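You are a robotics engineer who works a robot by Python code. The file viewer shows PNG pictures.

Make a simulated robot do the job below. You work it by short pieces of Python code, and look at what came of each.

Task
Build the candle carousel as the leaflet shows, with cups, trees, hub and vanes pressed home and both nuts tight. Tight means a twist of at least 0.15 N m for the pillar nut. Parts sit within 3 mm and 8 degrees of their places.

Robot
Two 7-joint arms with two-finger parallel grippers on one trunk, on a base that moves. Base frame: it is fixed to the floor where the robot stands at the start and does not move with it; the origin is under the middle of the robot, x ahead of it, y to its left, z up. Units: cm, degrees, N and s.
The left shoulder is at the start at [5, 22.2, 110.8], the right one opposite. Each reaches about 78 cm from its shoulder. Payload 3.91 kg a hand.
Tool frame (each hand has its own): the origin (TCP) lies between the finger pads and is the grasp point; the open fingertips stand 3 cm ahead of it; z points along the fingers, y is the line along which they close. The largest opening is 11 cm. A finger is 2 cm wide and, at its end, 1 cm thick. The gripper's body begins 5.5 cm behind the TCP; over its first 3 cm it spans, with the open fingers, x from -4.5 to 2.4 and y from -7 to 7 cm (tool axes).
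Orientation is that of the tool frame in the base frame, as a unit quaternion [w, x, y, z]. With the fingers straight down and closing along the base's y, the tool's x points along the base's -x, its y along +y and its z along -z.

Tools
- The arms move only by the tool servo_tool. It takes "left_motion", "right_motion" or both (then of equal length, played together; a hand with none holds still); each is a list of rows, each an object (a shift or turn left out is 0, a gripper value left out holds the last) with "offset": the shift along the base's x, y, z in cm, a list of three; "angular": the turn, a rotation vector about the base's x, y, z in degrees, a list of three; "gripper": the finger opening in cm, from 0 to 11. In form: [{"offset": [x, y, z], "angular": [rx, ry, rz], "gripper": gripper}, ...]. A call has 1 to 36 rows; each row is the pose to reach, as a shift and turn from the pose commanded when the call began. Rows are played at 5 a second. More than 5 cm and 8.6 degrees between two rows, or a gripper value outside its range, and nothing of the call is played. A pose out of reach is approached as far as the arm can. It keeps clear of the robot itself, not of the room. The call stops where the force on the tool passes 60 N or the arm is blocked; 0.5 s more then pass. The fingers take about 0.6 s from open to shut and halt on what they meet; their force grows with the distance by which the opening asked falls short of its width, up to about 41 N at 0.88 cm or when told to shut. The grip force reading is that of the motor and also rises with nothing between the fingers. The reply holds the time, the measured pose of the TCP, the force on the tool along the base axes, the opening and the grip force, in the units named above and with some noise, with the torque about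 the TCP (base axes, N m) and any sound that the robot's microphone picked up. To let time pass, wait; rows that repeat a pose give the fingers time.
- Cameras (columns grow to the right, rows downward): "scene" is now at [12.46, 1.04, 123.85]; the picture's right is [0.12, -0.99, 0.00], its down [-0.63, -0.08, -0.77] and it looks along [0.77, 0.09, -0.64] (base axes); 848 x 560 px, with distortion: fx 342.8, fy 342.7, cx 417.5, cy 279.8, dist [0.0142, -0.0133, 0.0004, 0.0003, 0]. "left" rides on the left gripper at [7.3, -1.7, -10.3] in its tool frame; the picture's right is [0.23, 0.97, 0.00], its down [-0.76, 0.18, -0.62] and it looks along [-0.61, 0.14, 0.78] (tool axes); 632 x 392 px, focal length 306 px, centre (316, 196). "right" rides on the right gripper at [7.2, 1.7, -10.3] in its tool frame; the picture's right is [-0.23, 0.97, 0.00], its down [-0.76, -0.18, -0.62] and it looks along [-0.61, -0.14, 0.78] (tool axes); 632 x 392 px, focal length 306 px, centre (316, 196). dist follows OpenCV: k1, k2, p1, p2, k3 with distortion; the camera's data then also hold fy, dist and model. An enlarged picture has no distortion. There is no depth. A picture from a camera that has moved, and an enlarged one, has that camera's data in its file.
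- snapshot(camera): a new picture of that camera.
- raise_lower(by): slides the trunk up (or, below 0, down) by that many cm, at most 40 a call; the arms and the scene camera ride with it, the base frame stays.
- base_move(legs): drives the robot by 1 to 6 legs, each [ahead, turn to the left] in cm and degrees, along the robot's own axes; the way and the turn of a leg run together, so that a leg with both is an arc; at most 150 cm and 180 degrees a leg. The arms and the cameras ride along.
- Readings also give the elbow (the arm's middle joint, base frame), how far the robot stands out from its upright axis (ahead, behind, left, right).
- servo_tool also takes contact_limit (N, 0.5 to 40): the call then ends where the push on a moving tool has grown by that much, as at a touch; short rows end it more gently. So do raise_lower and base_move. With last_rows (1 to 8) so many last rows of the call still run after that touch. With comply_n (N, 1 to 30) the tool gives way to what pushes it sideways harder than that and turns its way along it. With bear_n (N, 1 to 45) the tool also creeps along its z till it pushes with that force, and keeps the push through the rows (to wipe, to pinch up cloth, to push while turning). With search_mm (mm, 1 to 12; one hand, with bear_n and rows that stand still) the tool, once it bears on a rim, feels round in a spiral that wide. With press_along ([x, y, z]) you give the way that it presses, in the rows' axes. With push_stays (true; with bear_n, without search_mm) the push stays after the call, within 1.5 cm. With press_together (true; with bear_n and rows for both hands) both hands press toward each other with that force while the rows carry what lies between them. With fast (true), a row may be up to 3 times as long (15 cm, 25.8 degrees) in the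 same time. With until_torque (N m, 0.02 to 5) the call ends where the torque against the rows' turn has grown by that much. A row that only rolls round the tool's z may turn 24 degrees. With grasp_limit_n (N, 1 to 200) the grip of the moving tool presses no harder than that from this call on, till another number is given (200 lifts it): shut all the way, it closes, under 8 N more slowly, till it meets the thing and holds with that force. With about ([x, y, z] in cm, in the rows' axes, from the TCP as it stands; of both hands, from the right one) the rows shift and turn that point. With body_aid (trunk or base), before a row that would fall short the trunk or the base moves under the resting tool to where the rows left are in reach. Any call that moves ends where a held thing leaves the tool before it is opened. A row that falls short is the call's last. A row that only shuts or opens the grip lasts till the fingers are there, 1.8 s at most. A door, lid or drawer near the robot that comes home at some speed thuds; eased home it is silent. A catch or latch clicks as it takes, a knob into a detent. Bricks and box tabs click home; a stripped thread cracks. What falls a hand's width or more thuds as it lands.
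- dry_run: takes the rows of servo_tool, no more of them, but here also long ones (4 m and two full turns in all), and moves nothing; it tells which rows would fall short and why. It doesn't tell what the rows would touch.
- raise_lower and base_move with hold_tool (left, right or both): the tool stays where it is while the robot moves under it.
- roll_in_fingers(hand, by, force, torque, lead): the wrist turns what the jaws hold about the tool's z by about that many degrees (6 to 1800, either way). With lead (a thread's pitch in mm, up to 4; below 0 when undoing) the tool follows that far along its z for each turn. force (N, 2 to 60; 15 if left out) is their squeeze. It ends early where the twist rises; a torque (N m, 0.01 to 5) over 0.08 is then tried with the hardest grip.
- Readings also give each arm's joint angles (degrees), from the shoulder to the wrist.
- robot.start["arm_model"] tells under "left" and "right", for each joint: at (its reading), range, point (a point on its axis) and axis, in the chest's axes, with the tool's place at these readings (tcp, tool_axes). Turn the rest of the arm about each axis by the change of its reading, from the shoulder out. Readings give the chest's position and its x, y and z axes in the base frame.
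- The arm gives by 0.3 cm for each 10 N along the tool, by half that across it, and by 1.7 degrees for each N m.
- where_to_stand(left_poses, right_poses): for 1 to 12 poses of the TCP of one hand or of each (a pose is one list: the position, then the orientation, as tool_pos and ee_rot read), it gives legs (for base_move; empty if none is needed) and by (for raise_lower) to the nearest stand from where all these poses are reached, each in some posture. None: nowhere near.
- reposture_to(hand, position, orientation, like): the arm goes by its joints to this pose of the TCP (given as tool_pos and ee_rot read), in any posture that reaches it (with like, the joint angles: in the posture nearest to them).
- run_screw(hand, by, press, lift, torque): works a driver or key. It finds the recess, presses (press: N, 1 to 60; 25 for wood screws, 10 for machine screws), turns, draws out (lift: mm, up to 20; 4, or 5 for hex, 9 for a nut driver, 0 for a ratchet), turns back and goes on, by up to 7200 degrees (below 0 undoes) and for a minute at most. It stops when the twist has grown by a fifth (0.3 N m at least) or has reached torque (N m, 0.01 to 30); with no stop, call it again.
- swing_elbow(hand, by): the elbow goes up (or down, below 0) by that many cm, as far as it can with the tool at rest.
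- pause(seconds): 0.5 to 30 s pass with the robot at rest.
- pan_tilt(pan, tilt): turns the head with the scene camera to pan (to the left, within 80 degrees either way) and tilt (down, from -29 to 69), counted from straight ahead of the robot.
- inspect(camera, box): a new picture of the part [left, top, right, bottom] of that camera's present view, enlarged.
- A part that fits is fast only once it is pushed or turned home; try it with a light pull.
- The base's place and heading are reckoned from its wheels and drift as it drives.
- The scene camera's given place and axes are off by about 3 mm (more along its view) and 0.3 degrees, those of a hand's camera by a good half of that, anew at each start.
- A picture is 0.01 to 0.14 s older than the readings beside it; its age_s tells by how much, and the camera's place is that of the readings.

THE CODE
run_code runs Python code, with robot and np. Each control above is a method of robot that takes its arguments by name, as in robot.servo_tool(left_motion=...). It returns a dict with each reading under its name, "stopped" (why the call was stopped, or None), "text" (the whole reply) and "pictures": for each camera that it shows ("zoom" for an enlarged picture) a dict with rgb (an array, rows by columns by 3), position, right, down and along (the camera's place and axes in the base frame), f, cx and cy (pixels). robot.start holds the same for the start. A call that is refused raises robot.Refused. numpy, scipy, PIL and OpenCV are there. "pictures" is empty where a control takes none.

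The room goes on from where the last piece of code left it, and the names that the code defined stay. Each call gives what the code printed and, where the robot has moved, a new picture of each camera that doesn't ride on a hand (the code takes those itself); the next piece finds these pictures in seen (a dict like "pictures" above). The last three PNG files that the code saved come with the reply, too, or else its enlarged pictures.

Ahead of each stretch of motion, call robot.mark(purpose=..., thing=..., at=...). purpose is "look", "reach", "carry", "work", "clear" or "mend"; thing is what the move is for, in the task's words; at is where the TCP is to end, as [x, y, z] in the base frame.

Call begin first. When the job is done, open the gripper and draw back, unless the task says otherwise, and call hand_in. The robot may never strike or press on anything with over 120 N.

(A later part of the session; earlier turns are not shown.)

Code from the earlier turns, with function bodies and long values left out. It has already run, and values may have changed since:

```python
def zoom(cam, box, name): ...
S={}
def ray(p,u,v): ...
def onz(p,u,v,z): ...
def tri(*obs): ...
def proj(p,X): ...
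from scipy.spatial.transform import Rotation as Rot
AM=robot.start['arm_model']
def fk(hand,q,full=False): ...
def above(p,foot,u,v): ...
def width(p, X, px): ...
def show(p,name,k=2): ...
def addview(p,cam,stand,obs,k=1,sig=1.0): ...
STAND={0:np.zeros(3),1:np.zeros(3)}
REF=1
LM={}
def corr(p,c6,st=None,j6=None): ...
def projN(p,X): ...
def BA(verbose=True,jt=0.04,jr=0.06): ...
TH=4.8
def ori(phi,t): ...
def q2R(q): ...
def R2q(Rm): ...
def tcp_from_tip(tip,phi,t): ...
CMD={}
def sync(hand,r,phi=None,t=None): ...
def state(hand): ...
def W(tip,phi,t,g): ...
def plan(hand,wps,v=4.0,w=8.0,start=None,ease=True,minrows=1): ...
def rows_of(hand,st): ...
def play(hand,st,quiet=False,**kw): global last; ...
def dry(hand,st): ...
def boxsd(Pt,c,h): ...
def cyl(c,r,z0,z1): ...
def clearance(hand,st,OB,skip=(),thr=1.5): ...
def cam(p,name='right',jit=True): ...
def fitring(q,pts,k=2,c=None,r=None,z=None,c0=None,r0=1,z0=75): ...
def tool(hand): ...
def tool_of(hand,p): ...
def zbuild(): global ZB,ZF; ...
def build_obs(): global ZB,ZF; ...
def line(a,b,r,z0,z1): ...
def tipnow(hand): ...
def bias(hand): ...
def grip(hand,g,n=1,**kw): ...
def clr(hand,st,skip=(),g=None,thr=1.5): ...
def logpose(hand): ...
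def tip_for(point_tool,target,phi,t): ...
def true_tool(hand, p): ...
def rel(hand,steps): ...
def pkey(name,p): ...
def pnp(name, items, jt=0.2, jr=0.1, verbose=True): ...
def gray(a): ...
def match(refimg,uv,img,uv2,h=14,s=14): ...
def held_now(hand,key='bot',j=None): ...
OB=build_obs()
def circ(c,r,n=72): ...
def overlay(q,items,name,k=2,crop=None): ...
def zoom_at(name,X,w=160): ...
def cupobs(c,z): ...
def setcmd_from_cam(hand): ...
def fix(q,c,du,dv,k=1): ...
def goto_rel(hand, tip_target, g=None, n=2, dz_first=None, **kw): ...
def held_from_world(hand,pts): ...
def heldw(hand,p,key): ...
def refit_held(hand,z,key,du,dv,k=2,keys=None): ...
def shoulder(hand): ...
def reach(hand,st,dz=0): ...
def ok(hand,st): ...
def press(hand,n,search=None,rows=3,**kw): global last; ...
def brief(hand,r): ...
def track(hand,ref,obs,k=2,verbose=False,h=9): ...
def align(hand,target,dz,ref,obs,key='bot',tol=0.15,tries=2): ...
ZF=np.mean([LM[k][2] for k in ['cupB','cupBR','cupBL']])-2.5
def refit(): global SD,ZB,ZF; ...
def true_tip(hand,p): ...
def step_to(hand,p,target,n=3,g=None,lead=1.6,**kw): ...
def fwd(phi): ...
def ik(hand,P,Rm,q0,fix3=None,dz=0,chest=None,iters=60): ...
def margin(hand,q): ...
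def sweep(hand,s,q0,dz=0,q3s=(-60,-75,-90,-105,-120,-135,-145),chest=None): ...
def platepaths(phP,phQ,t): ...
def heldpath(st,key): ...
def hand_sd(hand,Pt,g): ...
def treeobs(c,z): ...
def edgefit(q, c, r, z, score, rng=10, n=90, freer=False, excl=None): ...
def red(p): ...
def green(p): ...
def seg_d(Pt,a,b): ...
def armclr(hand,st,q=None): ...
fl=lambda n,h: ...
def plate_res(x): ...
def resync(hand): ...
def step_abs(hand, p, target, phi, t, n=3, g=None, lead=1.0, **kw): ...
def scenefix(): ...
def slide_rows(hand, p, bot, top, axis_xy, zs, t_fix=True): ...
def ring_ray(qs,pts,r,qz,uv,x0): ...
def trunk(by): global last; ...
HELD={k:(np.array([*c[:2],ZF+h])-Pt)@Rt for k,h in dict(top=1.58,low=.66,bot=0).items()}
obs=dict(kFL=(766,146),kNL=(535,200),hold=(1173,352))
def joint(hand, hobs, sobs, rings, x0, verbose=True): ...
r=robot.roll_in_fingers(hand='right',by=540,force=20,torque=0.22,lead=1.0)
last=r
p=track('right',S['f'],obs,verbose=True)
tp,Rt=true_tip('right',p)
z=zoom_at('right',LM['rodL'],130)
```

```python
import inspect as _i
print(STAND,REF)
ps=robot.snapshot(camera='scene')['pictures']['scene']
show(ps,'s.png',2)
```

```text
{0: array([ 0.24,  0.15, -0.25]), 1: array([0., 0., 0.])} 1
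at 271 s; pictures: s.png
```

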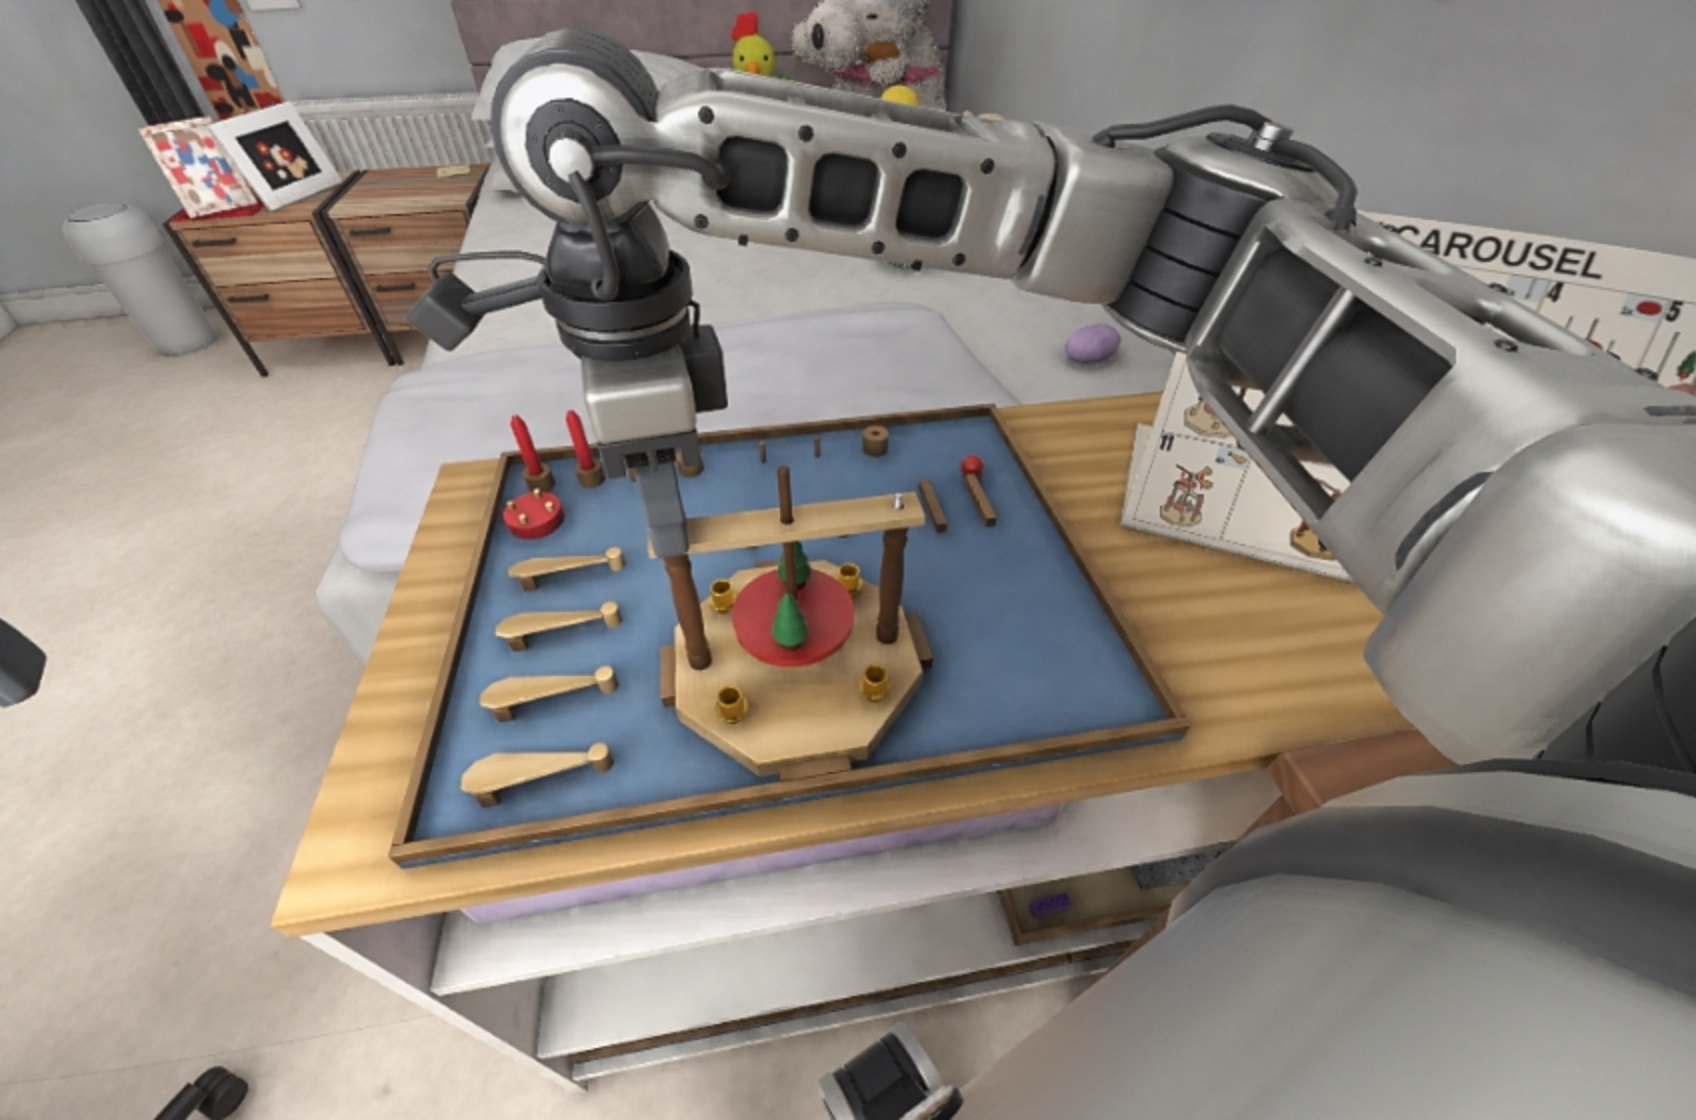

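```python
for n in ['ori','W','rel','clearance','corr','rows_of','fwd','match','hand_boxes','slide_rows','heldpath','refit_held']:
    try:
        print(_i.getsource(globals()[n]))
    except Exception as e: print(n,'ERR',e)
print(last['text'])
print({k:(v.min(0).round(1),v.max(0).round(1)) for k,v in OB.items()})
print(AM['right']['range'],AM['left']['range'])
print(HELD)
```

```text
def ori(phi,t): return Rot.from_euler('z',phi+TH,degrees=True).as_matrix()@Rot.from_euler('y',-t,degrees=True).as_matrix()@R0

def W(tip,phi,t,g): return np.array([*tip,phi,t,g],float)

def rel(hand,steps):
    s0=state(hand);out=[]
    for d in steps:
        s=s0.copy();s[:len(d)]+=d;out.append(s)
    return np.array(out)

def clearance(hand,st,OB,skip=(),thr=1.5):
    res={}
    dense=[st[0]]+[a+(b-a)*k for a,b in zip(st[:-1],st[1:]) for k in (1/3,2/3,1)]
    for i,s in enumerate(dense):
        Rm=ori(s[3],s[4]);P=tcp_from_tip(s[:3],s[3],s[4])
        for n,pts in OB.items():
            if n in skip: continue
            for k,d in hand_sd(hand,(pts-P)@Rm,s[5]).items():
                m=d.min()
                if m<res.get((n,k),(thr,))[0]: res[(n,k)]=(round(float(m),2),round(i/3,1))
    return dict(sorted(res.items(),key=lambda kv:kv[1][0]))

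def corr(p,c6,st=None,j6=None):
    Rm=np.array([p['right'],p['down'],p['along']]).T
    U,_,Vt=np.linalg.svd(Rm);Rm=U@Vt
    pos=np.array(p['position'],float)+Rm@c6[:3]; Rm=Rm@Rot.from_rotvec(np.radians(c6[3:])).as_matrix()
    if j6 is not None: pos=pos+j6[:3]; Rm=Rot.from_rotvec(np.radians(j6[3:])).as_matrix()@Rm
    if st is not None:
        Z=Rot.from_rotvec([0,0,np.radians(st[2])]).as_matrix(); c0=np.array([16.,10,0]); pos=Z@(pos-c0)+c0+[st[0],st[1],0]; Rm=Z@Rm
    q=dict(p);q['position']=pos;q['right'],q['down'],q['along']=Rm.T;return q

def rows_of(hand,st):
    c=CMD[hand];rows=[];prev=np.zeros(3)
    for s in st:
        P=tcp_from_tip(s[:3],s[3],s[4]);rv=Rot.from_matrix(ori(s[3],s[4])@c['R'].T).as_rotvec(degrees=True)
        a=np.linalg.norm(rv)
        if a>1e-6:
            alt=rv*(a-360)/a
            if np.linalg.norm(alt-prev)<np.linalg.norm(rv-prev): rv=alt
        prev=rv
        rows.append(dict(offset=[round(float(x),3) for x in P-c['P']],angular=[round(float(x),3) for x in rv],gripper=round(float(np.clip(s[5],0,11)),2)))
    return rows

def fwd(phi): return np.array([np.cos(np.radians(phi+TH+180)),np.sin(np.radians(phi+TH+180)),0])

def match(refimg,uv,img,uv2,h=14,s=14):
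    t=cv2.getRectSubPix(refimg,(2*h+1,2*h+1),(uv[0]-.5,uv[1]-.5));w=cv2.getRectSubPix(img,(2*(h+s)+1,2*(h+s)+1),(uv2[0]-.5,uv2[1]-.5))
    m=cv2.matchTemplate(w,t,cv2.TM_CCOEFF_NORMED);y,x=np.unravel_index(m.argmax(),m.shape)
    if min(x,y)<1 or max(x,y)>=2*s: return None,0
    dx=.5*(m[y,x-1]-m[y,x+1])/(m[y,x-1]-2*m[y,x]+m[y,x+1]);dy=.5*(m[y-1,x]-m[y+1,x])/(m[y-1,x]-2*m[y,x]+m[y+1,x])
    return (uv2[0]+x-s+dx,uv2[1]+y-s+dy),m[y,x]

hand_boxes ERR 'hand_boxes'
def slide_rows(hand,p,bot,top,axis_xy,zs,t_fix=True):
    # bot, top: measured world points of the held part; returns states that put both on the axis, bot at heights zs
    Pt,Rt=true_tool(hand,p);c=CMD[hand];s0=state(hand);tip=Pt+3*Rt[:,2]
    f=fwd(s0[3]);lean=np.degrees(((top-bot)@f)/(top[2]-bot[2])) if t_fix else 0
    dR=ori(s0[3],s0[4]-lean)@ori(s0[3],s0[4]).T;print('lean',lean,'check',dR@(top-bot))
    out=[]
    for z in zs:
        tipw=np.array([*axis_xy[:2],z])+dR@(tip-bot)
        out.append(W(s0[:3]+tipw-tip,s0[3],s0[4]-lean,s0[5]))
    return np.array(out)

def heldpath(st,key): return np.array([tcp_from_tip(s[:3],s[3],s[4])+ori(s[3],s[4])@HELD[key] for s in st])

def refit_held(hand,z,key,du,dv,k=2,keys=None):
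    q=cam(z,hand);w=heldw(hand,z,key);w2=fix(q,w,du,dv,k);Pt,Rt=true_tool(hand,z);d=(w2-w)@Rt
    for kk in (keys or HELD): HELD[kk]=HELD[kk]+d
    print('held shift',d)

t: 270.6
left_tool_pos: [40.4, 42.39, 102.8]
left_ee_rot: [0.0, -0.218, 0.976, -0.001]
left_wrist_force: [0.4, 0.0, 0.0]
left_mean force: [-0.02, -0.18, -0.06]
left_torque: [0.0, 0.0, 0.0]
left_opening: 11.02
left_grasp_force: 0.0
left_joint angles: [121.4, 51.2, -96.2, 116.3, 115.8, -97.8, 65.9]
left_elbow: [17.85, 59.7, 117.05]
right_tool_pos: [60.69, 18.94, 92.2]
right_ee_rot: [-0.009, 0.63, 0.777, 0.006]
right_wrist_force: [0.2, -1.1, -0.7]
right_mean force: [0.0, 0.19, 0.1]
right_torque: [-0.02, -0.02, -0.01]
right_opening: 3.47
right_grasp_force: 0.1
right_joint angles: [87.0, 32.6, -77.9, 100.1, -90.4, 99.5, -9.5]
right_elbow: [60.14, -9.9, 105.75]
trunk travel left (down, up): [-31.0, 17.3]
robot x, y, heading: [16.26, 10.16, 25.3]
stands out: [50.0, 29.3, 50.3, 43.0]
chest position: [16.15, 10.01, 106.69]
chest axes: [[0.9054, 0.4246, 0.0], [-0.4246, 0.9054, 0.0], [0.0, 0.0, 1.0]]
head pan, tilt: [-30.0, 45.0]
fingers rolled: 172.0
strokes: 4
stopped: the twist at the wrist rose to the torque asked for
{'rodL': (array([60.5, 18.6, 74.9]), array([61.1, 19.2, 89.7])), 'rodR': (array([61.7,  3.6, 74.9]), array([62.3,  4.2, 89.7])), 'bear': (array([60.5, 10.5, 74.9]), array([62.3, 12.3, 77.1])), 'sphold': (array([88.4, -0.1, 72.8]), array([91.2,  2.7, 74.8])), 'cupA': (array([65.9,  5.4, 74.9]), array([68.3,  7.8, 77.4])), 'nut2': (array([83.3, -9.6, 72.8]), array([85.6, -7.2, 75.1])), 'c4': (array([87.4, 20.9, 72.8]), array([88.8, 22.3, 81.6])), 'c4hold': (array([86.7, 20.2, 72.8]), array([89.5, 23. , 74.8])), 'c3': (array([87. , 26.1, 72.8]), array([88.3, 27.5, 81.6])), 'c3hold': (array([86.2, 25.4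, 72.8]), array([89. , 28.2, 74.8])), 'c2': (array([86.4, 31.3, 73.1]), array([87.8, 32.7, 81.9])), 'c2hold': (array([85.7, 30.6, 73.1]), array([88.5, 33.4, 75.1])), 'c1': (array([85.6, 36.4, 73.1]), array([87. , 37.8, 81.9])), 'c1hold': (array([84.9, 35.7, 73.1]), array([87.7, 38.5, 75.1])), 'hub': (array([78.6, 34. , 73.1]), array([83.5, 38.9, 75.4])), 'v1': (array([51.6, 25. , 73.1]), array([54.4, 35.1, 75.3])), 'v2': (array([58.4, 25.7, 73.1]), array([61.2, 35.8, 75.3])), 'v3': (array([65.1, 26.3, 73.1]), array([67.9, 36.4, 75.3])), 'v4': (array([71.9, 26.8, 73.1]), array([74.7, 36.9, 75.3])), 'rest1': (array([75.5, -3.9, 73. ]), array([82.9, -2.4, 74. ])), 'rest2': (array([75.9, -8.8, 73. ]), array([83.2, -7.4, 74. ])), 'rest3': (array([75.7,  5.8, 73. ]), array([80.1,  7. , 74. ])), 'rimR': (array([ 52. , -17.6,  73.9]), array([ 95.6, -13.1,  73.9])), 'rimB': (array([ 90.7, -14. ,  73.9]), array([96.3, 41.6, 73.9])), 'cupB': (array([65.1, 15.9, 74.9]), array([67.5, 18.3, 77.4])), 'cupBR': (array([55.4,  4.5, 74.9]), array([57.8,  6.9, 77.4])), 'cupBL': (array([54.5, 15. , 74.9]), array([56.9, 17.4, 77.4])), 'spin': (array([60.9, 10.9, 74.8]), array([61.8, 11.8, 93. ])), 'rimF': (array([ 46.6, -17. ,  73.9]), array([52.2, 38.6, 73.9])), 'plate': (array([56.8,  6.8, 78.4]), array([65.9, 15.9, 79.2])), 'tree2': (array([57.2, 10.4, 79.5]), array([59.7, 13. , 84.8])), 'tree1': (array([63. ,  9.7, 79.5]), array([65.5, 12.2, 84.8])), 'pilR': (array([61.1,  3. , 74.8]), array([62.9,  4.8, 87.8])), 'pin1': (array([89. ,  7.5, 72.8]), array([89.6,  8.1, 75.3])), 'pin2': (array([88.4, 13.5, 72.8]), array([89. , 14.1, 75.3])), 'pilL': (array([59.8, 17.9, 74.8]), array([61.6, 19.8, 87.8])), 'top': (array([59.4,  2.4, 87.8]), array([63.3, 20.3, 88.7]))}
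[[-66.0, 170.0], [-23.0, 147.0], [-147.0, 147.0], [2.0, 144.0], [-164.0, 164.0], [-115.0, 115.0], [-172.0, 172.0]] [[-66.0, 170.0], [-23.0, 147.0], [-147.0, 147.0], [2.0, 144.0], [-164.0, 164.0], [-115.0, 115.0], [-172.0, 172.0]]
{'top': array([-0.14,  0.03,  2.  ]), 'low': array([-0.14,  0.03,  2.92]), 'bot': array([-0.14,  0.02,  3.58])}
at 271 s; pictures: none, as the robot has not moved
```

```python
CMD['right']['g']=3.5
OB['nutL']=cyl(LM['rodL'],1.2,88.7,90.9)
n2=np.array([84.45,-8.38,ZF+0.55])
s0=state('right');print(s0,shoulder('right'))
for ph in (0,-180):
    wp=[W(s0[:3]+[0.2,0,4.0],s0[3],0,3.6),W([65,16,95.5],s0[3]+(ph-s0[3])*0.15,0,4),W([78,0,90],s0[3]+(ph-s0[3])*0.8,0,4.5),W(n2+[0,0,5],ph,0,4.5)]
    st=plan('right',wp)
    print(ph,len(st),clr('right',st,skip=('nutL','rodL')),reach('right',st).max())
    q=armclr('right',st)
    st2=plan('right',[W(n2,ph,0,4.5),W(n2+[-3,1,10],ph,0,2.2),W([62,3.9,93],ph,0,2.2)],start=st[-1])
    q=armclr('right',st2,q)
    dry('right',st)
```

```text
[ 60.67  19.    89.2  -82.87  -1.23   3.5 ] [ 30.11  -7.98 106.69]
0 15 {} 54.7
arm clear 13.3 end q [  78.   50.  -80.   50.  -97.   86. -160.] elbow [ 58. -19. 103.]
arm clear 15.4 end q [  90.   59.  -73.  115.  -83.  105. -104.] elbow [ 56. -23. 107.]
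every row is in reach
-180 16 {} 54.7
arm clear 13.3 end q [ 78.  50. -80.  50. -96.  86.  20.] elbow [ 58. -19. 103.]
arm clear 15.5 end q [ 90.  60. -74. 115. -83. 105.  76.] elbow [ 56. -23. 107.]
every row is in reach
at 271 s; pictures: scene
```

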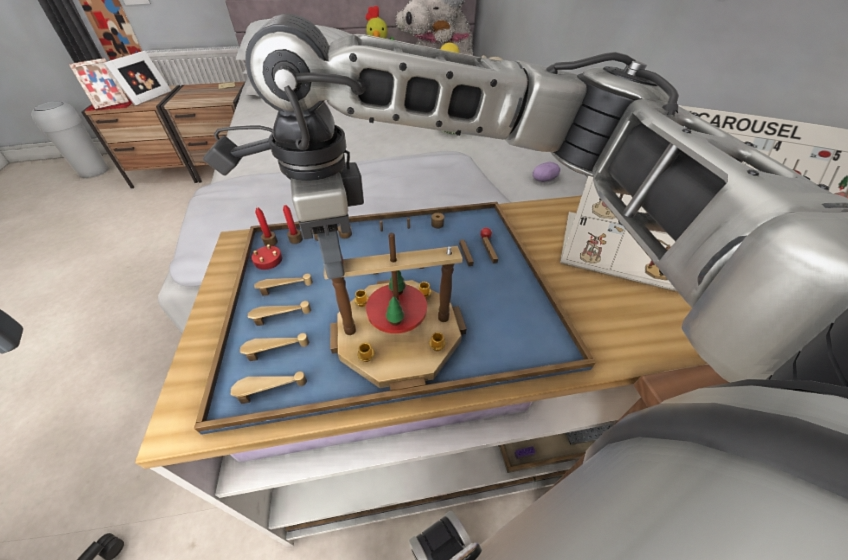

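```python
ph=-180
wp=[W(s0[:3]+[0.1,0,3.5],s0[3],0,3.6),W([65,16,95.3],s0[3]+(ph-s0[3])*0.15,0,4),W([78,0,89],s0[3]+(ph-s0[3])*0.8,0,4.5),W(n2+[0,0,4],ph,0,4.5)]
st=plan('right',wp);print(np.round(st,1));print(clr('right',st))
robot.mark(purpose='reach',thing='second pillar nut',at=tcp_from_tip(n2,ph,0).tolist())
play('right',st,grasp_limit_n=200)
pN2=logpose('right');q=cam(pN2)
overlay(q,[(np.array([*n2[:2],ZF+1.58]),1.19,'yellow'),(LM['hold'],1.4,'yellow')],'a.png',2)
zN2=zoom_at('right',n2+[0,0,.6],160)
overlay(cam(zN2),[(np.array([*n2[:2],ZF+1.58]),1.19,'yellow'),(np.array([*n2[:2],ZF+0.66]),1.19,'cyan')],'b.png',2)
```

```text
[[  60.7   19.    91.5  -82.9   -0.3    3.6]
 [  62.3   18.1   94.4  -87.6    0.     3.8]
 [  64.5   16.4   95.2  -95.4    0.     4. ]
 [  66.4   14.7   95.2 -103.2    0.     4.1]
 [  68.    13.    95.  -111.     0.     4.2]
 [  69.6   11.2   94.5 -118.8    0.     4.3]
 [  71.     9.4   93.9 -126.6    0.     4.3]
 [  72.5    7.5   93.1 -134.5    0.     4.4]
 [  73.9    5.5   92.2 -142.3    0.     4.4]
 [  75.5    3.3   91.  -150.1    0.     4.5]
 [  77.3    0.9   89.6 -157.9    0.     4.5]
 [  79.3   -1.7   87.6 -165.1    0.     4.5]
 [  81.    -3.8   84.8 -170.6    0.     4.5]
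 [  82.5   -5.8   81.7 -174.9    0.     4.5]
 [  83.9   -7.6   78.6 -178.6    0.     4.5]
 [  84.4   -8.4   77.4 -180.     0.     4.5]]
{('nutL', 'finger'): (0.79, 0.0)}
t 274.3 | pos [84.37, -8.27, 80.22] F [-0.7, 0.3, -0.3] T [0.04, -0.04, -0.04] open 4.36 gf 0.0 q [79.4, 49.9, -86.1, 50.0, -92.3, 82.5, 20.2] cz 106.71
  cmd-meas [ 0.08 -0.11  0.13] [-0.23 -0.01 -0.13]
vs cmd: read [-0.08  0.11 -0.13] cam [-0.27 -0.08 -0.28] fk [-0.15 -0.05 -0.22] rot cam [0.12 0.02 0.22]
at 274 s; pictures: scene, a.png, b.png
```

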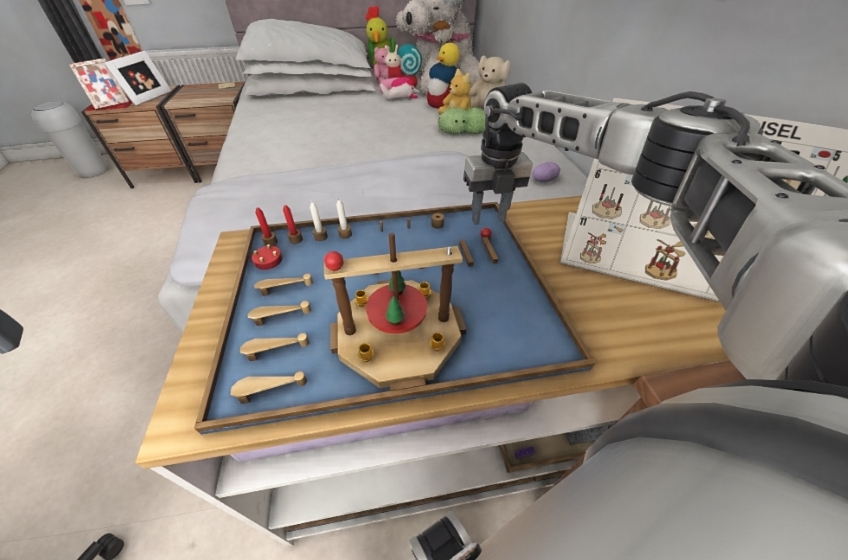

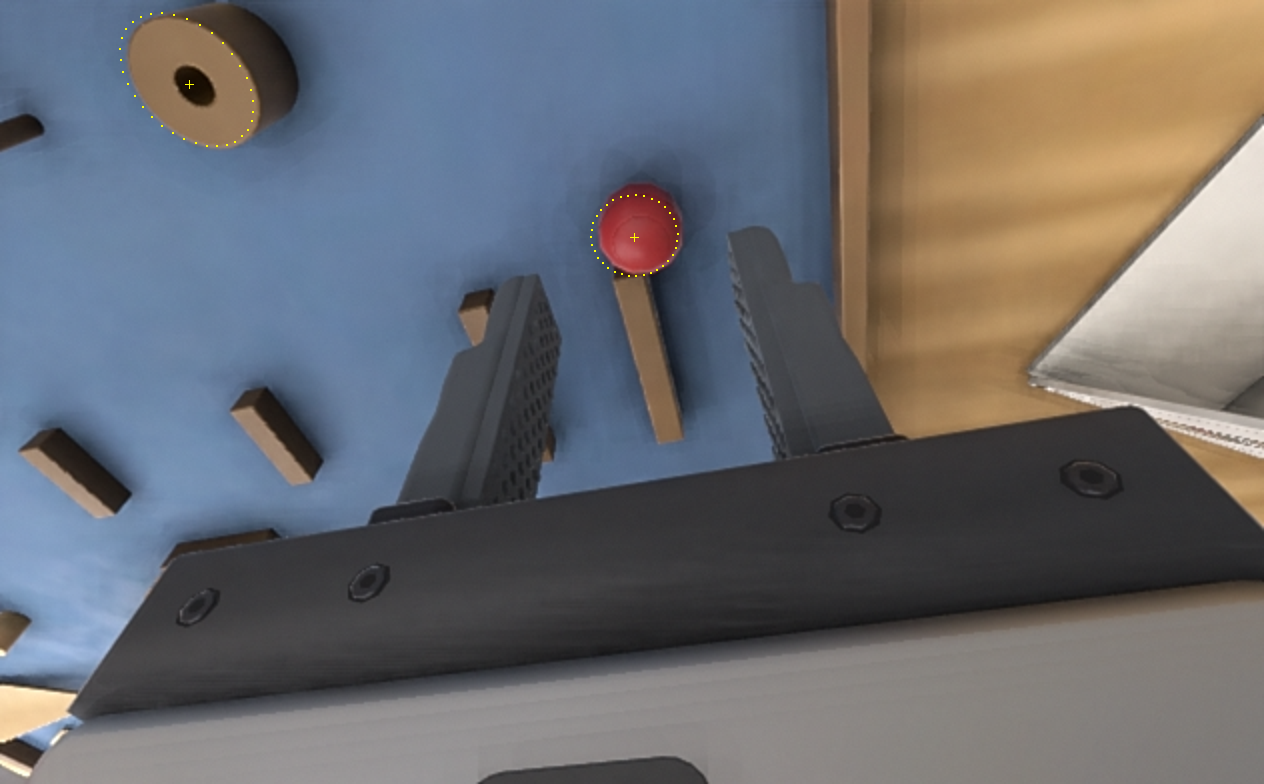

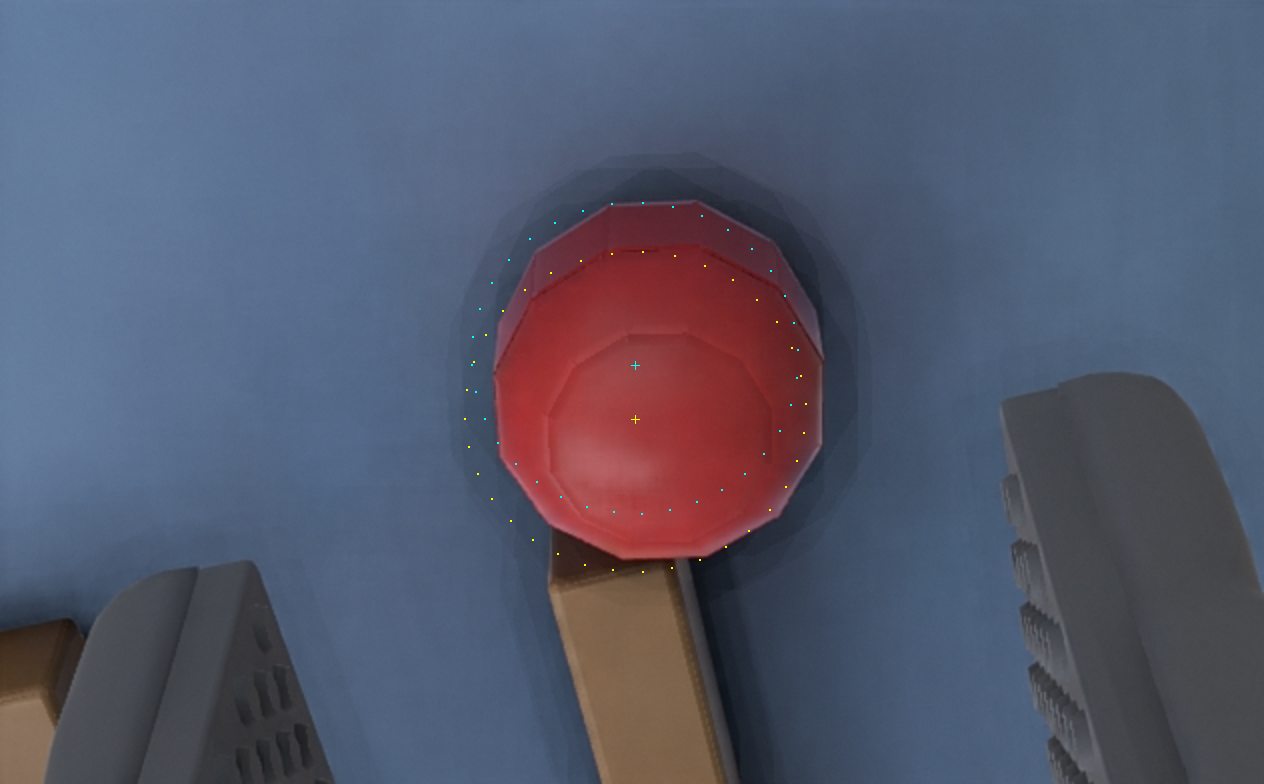

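```python
q=cam(zN2)
pts=[(497,372),(533,294),(608,249),(699,245),(779,285),(823,358),(822,443),(779,516),(707,557),(622,558)]
print(fitring(q,pts[:7],2,c0=n2,r0=1.19,z=ZF+1.58))
print(fitring(q,pts[:7],2,c0=n2,r=1.19,z0=ZF+1.58))
cc,rr,zz,res=fitring(q,pts[:7],2,c0=n2,r0=1.19,z=ZF+1.58)
for u,v in pts[:7]:
    w=onz(q,u/2,v/2,ZF+1.58)[:2]-cc;print(round(np.degrees(np.arctan2(w[1],w[0]))-TH,1),end=' ')
print(true_tip('right',zN2),state('right'))
```

```text
(array([84.53, -8.57]), 1.168, 74.382, array([-0.01,  0.01, -0.  , -0.01,  0.  , -0.  ,  0.  ]))
(array([84.39, -8.55]), 1.19, 74.078, array([-0.01,  0.01, -0.  , -0.01,  0.  , -0.  ,  0.  ]))
65.3 34.8 5.5 -24.8 -55.1 -85.4 -116.5 (array([84.17, -8.45, 77.08]), array([[ 1.  ,  0.09, -0.  ],
       [ 0.09, -1.  ,  0.  ],
       [-0.  , -0.  , -1.  ]])) [  84.45   -8.38   77.35 -180.      0.      4.5 ]
at 274 s; pictures: none, as the robot has not moved
```

```python
tg=np.array([84.49,-8.56,ZF+0.55])
Pg,Rg=step_abs('right',zN2,tg,-190,0,n=3,g=3.8,contact_limit=6)
if not last['stopped']:
    grip('right',0,grasp_limit_n=20)
    pG=logpose('right')
    HELD.update(top=np.array([0,0,3.55-1.58]),low=np.array([0,0,3.55-.66]),bot=np.array([0,0,3.55]))
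    zG=zoom_at('right',heldw('right',pG,'top'),130)
    overlay(cam(zG),[(heldw('right',zG,'top'),1.18,'yellow'),(heldw('right',zG,'low'),1.18,'cyan')],'b.png',2)
```

```text
t 276.1 | pos [84.69, -8.6, 76.55] F [-0.4, -0.2, 0.2] T [0.02, 0.02, -0.05] open 3.78 gf 0.0 q [75.4, 47.3, -86.0, 45.0, -92.2, 78.2, 27.6] cz 106.7
  cmd-meas [0.07 0.12 0.08] [-0.11  0.12 -0.27]
t 277.0 | pos [84.75, -8.54, 76.54] F [-0.3, 0.3, -0.7] T [-0.01, -0.01, -0.03] open 2.21 gf 18.2 q [75.4, 47.2, -86.0, 44.9, -92.2, 78.2, 27.7] cz 106.7
  cmd-meas [0.01 0.06 0.09] [-0.11  0.12 -0.27]
vs cmd: read [-0.01 -0.06 -0.09] cam [-0.18 -0.01 -0.09] fk [-0.14 -0.09 -0.21] rot cam [-0.02 -0.07  0.32]
at 277 s; pictures: scene, b.png
```

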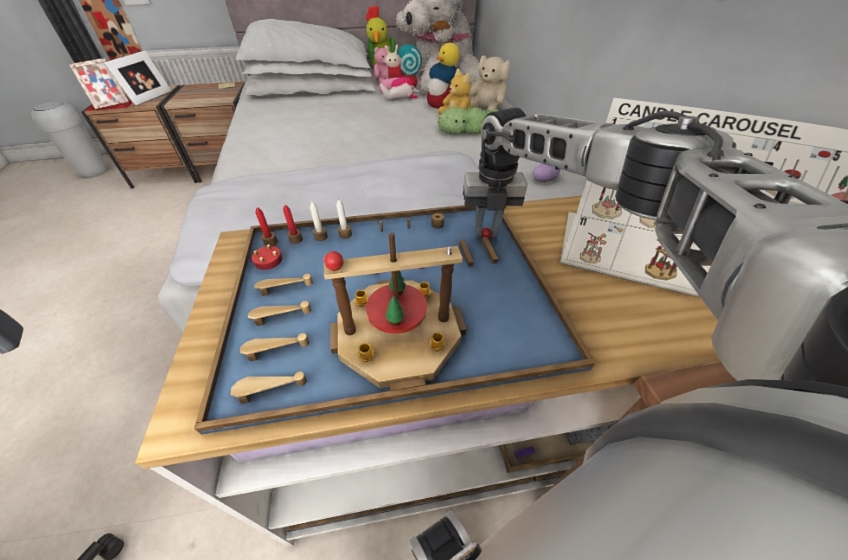

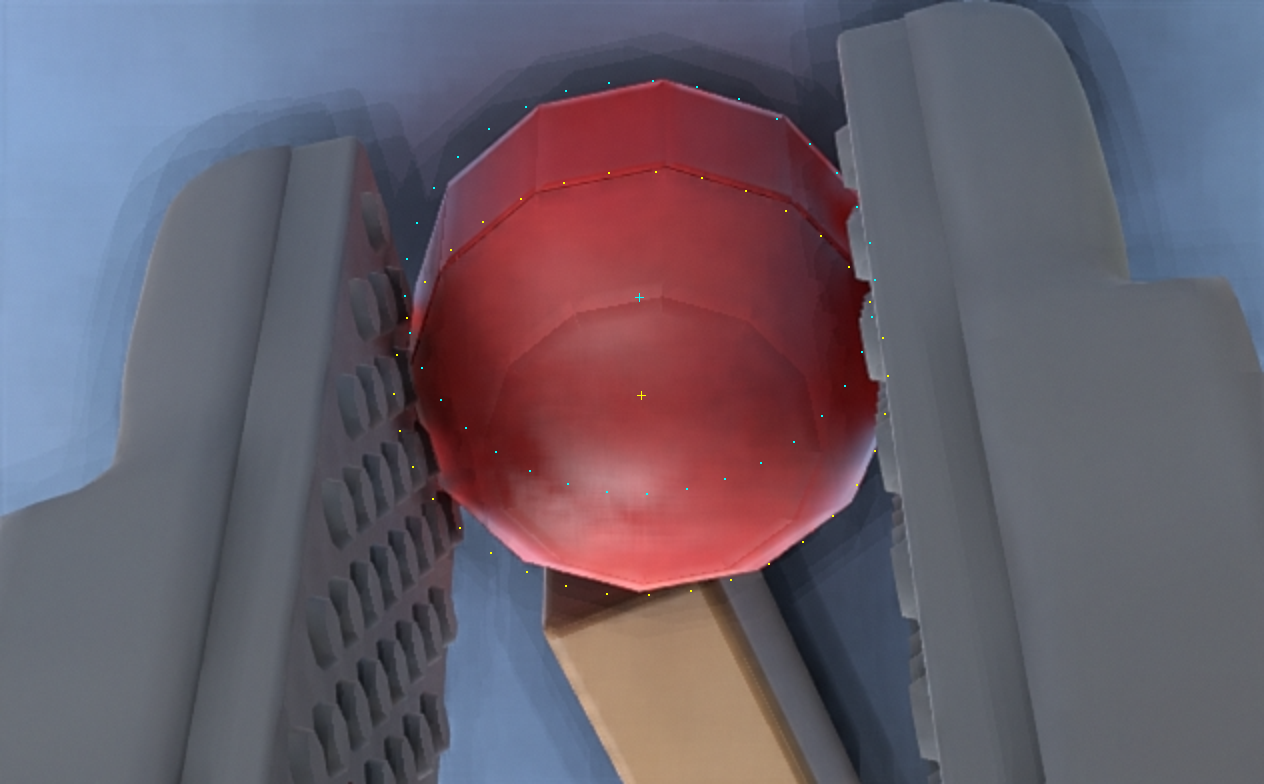

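```python
q=cam(zG);Pt,Rt=true_tool('right',zG)
pts=[(412,365),(442,266),(538,192),(663,166),(789,201),(870,290)]
cc,rr,zz,res=fitring(q,pts,2,c0=n2,r=1.17,z0=ZF+1.58);print(cc,zz,res)
h=(np.array([*cc,zz])-Pt)@Rt;print(h)
cc,rr,zz,res=fitring(q,pts,2,c0=n2,r0=1.17,z=heldw('right',zG,'top')[2]);print(cc,rr,res)
h2=(np.array([*cc,zz])-Pt)@Rt;print(h2)
h=(h+h2)/2
HELD.update(top=h,low=h+[0,0,.92],bot=h+[0,0,1.58])
rod=LM['rodR'].copy();ph=-110
tipT=tip_for(HELD['bot'],rod+[0,0,1.5],ph,0)
s0=state('right')
st=plan('right',[W(s0[:3]+[-0.3,0,4],-188,0,0),W([76,-4,88.5],-155,0,0),W([66,2,92.6],-120,0,0),W(tipT,ph,0,0)])
print(np.round(st,1));OB.pop('nut2',None);print(clr('right',st,g=2.2));armclr('right',st);ok('right',st)
robot.mark(purpose='carry',thing='second pillar nut',at=tcp_from_tip(tipT-[0,0,2.3],ph,0).tolist())
play('right',st)
pR=logpose('right')
zR=zoom_at('right',rod+[0,0,1],200)
overlay(cam(pR),[(LM[k],0.75,'yellow') for k in('kFR','kNR','kFL','kNL')]+[(rod,0.3,'cyan'),(np.array([*LM['bear'][:2],92.93]),0.4,'cyan')],'a.png',2)
overlay(cam(zR),[(heldw('right',zR,'top'),1.17,'yellow'),(heldw('right',zR,'low'),1.17,'cyan'),(rod,0.3,'lime')],'b.png',2)
zS=zoom_at('scene',rod+[0,0,1.5],140);overlay(cam(zS,'scene'),[(heldw('right',zR,'top'),1.17,'yellow'),(heldw('right',zR,'low'),1.17,'cyan'),(rod,0.3,'lime')],'c.png',2)
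```

```text
[84.45 -8.5 ] 74.234 [-0.01  0.01 -0.01 -0.    0.01 -0.  ]
[-0.14  0.01  2.31]
[84.65 -8.55] 1.138 [-0.01  0.01 -0.01 -0.    0.01 -0.  ]
[0.07 0.05 1.97]
[[  84.7   -8.5   75.8 -189.2    0.     0. ]
 [  84.    -8.3   79.4 -185.8    0.     0. ]
 [  82.3   -7.5   82.5 -178.9    0.     0. ]
 [  80.4   -6.5   84.8 -171.6    0.     0. ]
 [  78.5   -5.4   86.6 -164.3    0.     0. ]
 [  76.5   -4.3   88.2 -156.9    0.     0. ]
 [  74.6   -3.2   89.4 -149.6    0.     0. ]
 [  72.6   -2.    90.6 -142.3    0.     0. ]
 [  70.6   -0.7   91.6 -134.9    0.     0. ]
 [  68.5    0.6   92.3 -127.6    0.     0. ]
 [  66.1    2.    92.6 -120.3    0.     0. ]
 [  63.2    3.3   92.1 -112.9    0.     0. ]
 [  62.     3.9   91.8 -110.     0.     0. ]]
{}
arm clear 16.4 end q [ 94.  60. -80. 115. -83. 101.   6.] elbow [ 55. -24. 108.]
t 280.1 | pos [61.94, 3.85, 94.78] F [-0.3, 0.1, 0.2] T [-0.02, 0.03, 0.03] open 2.2 gf 17.5 q [92.0, 60.6, -79.0, 115.8, -83.5, 101.1, 6.0] cz 107.16
  cmd-meas [ 0.03  0.07 -0.01] [ 0.07 -0.09 -0.25]
vs cmd: read [-0.03 -0.07  0.01] cam [-0.15 -0.07  0.02] fk [-0.06 -0.04  0.06] rot cam [-0.08 -0.01  0.18]
at 280 s; pictures: scene, a.png, b.png, c.png
```

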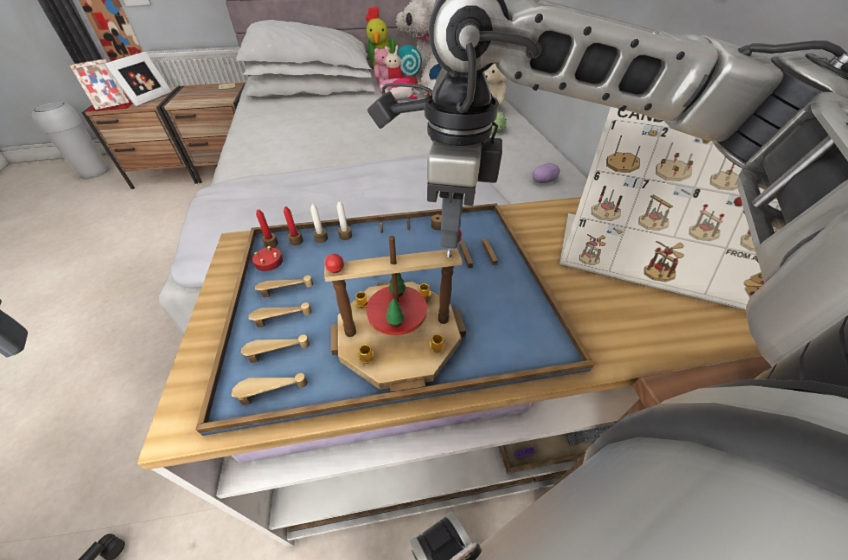

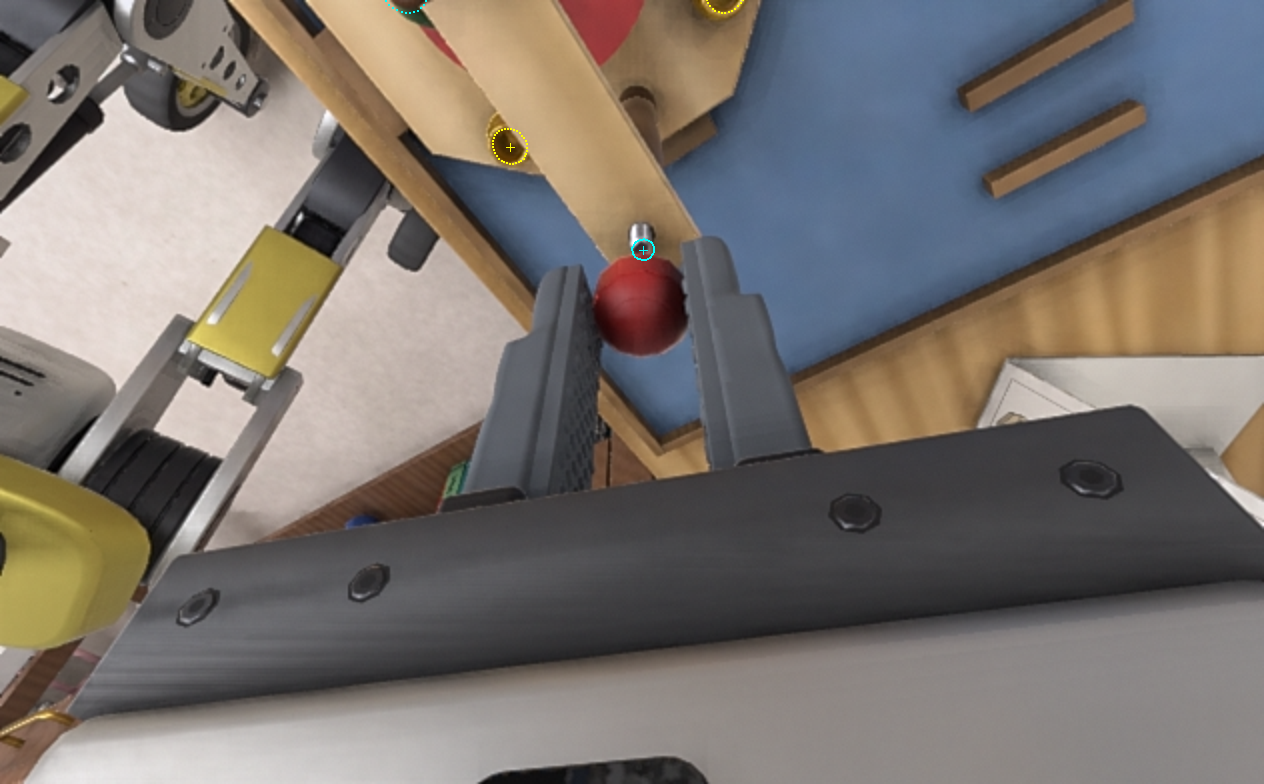

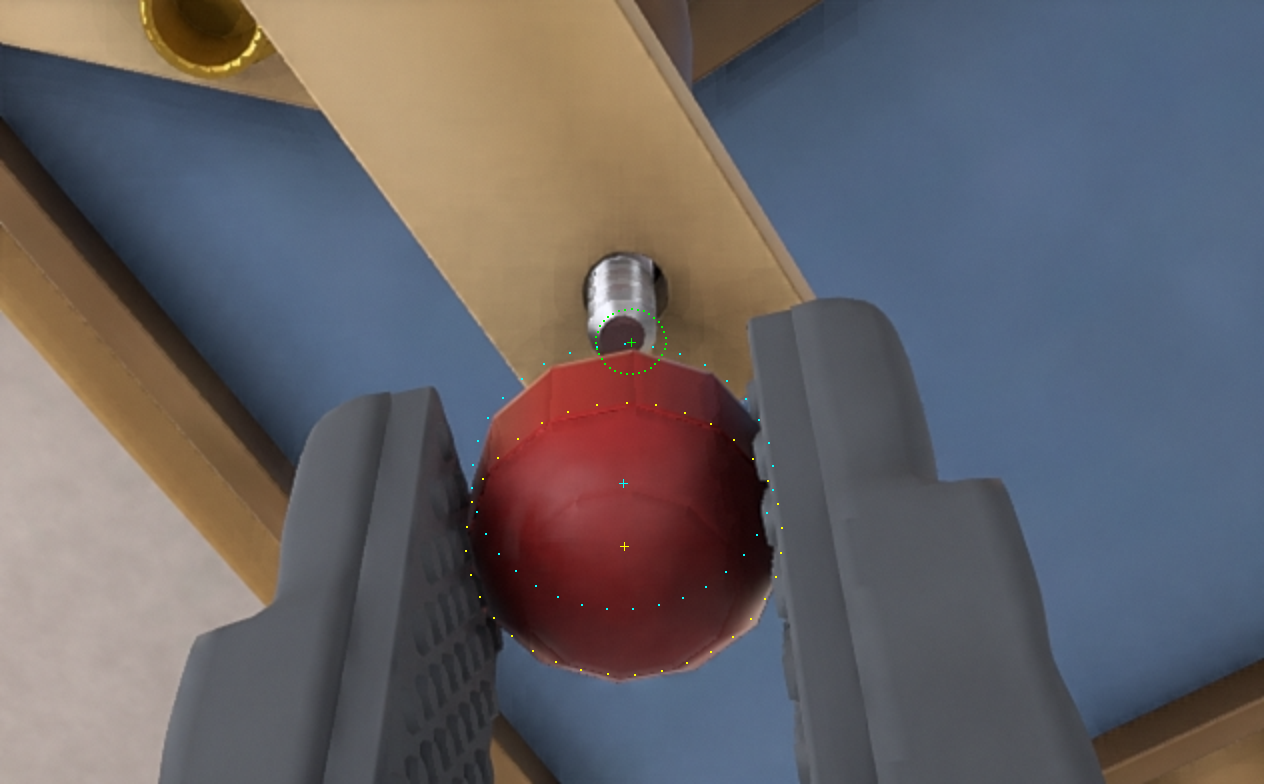

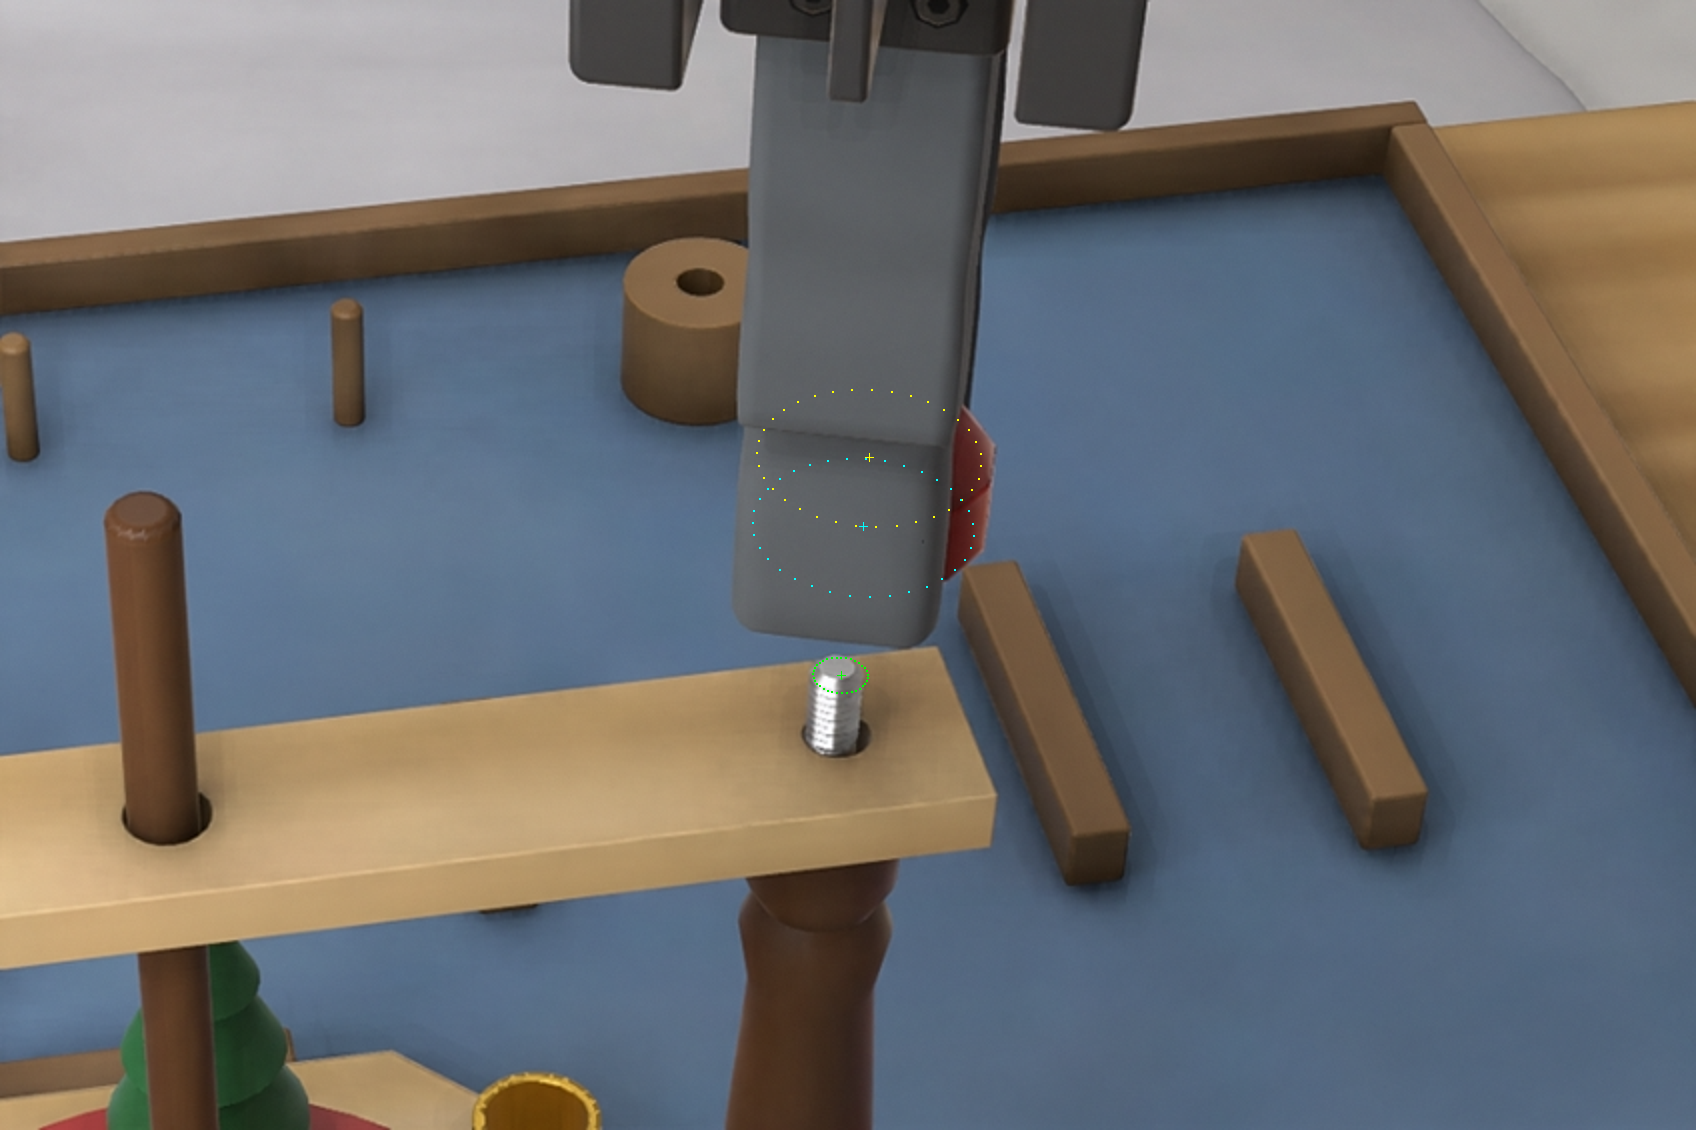

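```python
qh=cam(zR);qs=cam(zS,'scene')
r1=onz(qh,622/2,337/2,89.58);b=heldw('right',zR,'bot');print('hand: rod',r1,'nut',b,'off',b-r1)
for z in (89.4,89.75): print(z,b-onz(qh,622/2,337/2,z))
print('scene rod',onz(qs,839/2,667/2,89.58))
# scene: nut centre from its right edge
t=heldw('right',zR,'top');ts=fix(qs,t,13.5,0,2);rs=fix(qs,rod,-1,0,2);d=(ts-rs);rt=qs['right']*[1,1,0];view=(rod-qs['position'])*[1,1,0];view/=np.linalg.norm(view);lat=np.array([view[1],-view[0],0]);print('lat dir',lat,'nut-rod lateral by scene',d@lat,'by hand',(b-r1)@lat)
```

```text
hand: rod [61.95  3.97 89.58] nut [61.84  3.8  91.08] off [-0.11 -0.17  1.5 ]
89.4 [-0.07 -0.09  1.68]
89.75 [-0.14 -0.24  1.33]
scene rod [62.11  3.88 89.58]
lat dir [-0.2  -0.98  0.  ] nut-rod lateral by scene 0.25484626290773843 by hand 0.18790677194641492
at 280 s; pictures: none, as the robot has not moved
```

```python
d=np.array([0.12,0.2,0])
st=rel('right',[d+[0,0,-0.7],d+[0,0,-1.2],d+[0,0,-1.6],d+[0,0,-1.95],d+[0,0,-2.25]])
play('right',st,contact_limit=4)
p=logpose('right');print('nut bottom',heldw('right',p,'bot'))
zS=zoom_at('scene',rod+[0,0,0.5],140);show(zS,'c.png',1)
zR2=zoom_at('right',rod+[0,0,1],200);overlay(cam(zR2),[(heldw('right',zR2,'top'),1.17,'yellow'),(heldw('right',zR2,'low'),1.17,'cyan')],'b.png',2)
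```

```text
t 281.4 | pos [62.01, 4.1, 92.7] F [0.9, 0.6, 2.0] T [0.01, 0.05, 0.0] open 2.2 gf 18.8 q [89.3, 60.7, -80.3, 116.2, -86.3, 98.4, 6.0] cz 107.16
  cmd-meas [ 0.08  0.02 -0.18] [ 0.07 -0.09 -0.09]
vs cmd: read [-0.08 -0.02  0.18] cam [-0.09 -0.06  0.06] fk [-0.03 -0.04  0.05] rot cam [-0.02  0.    0.04]
nut bottom [62.02  4.01 88.86]
at 282 s; pictures: scene, c.png, b.png
```

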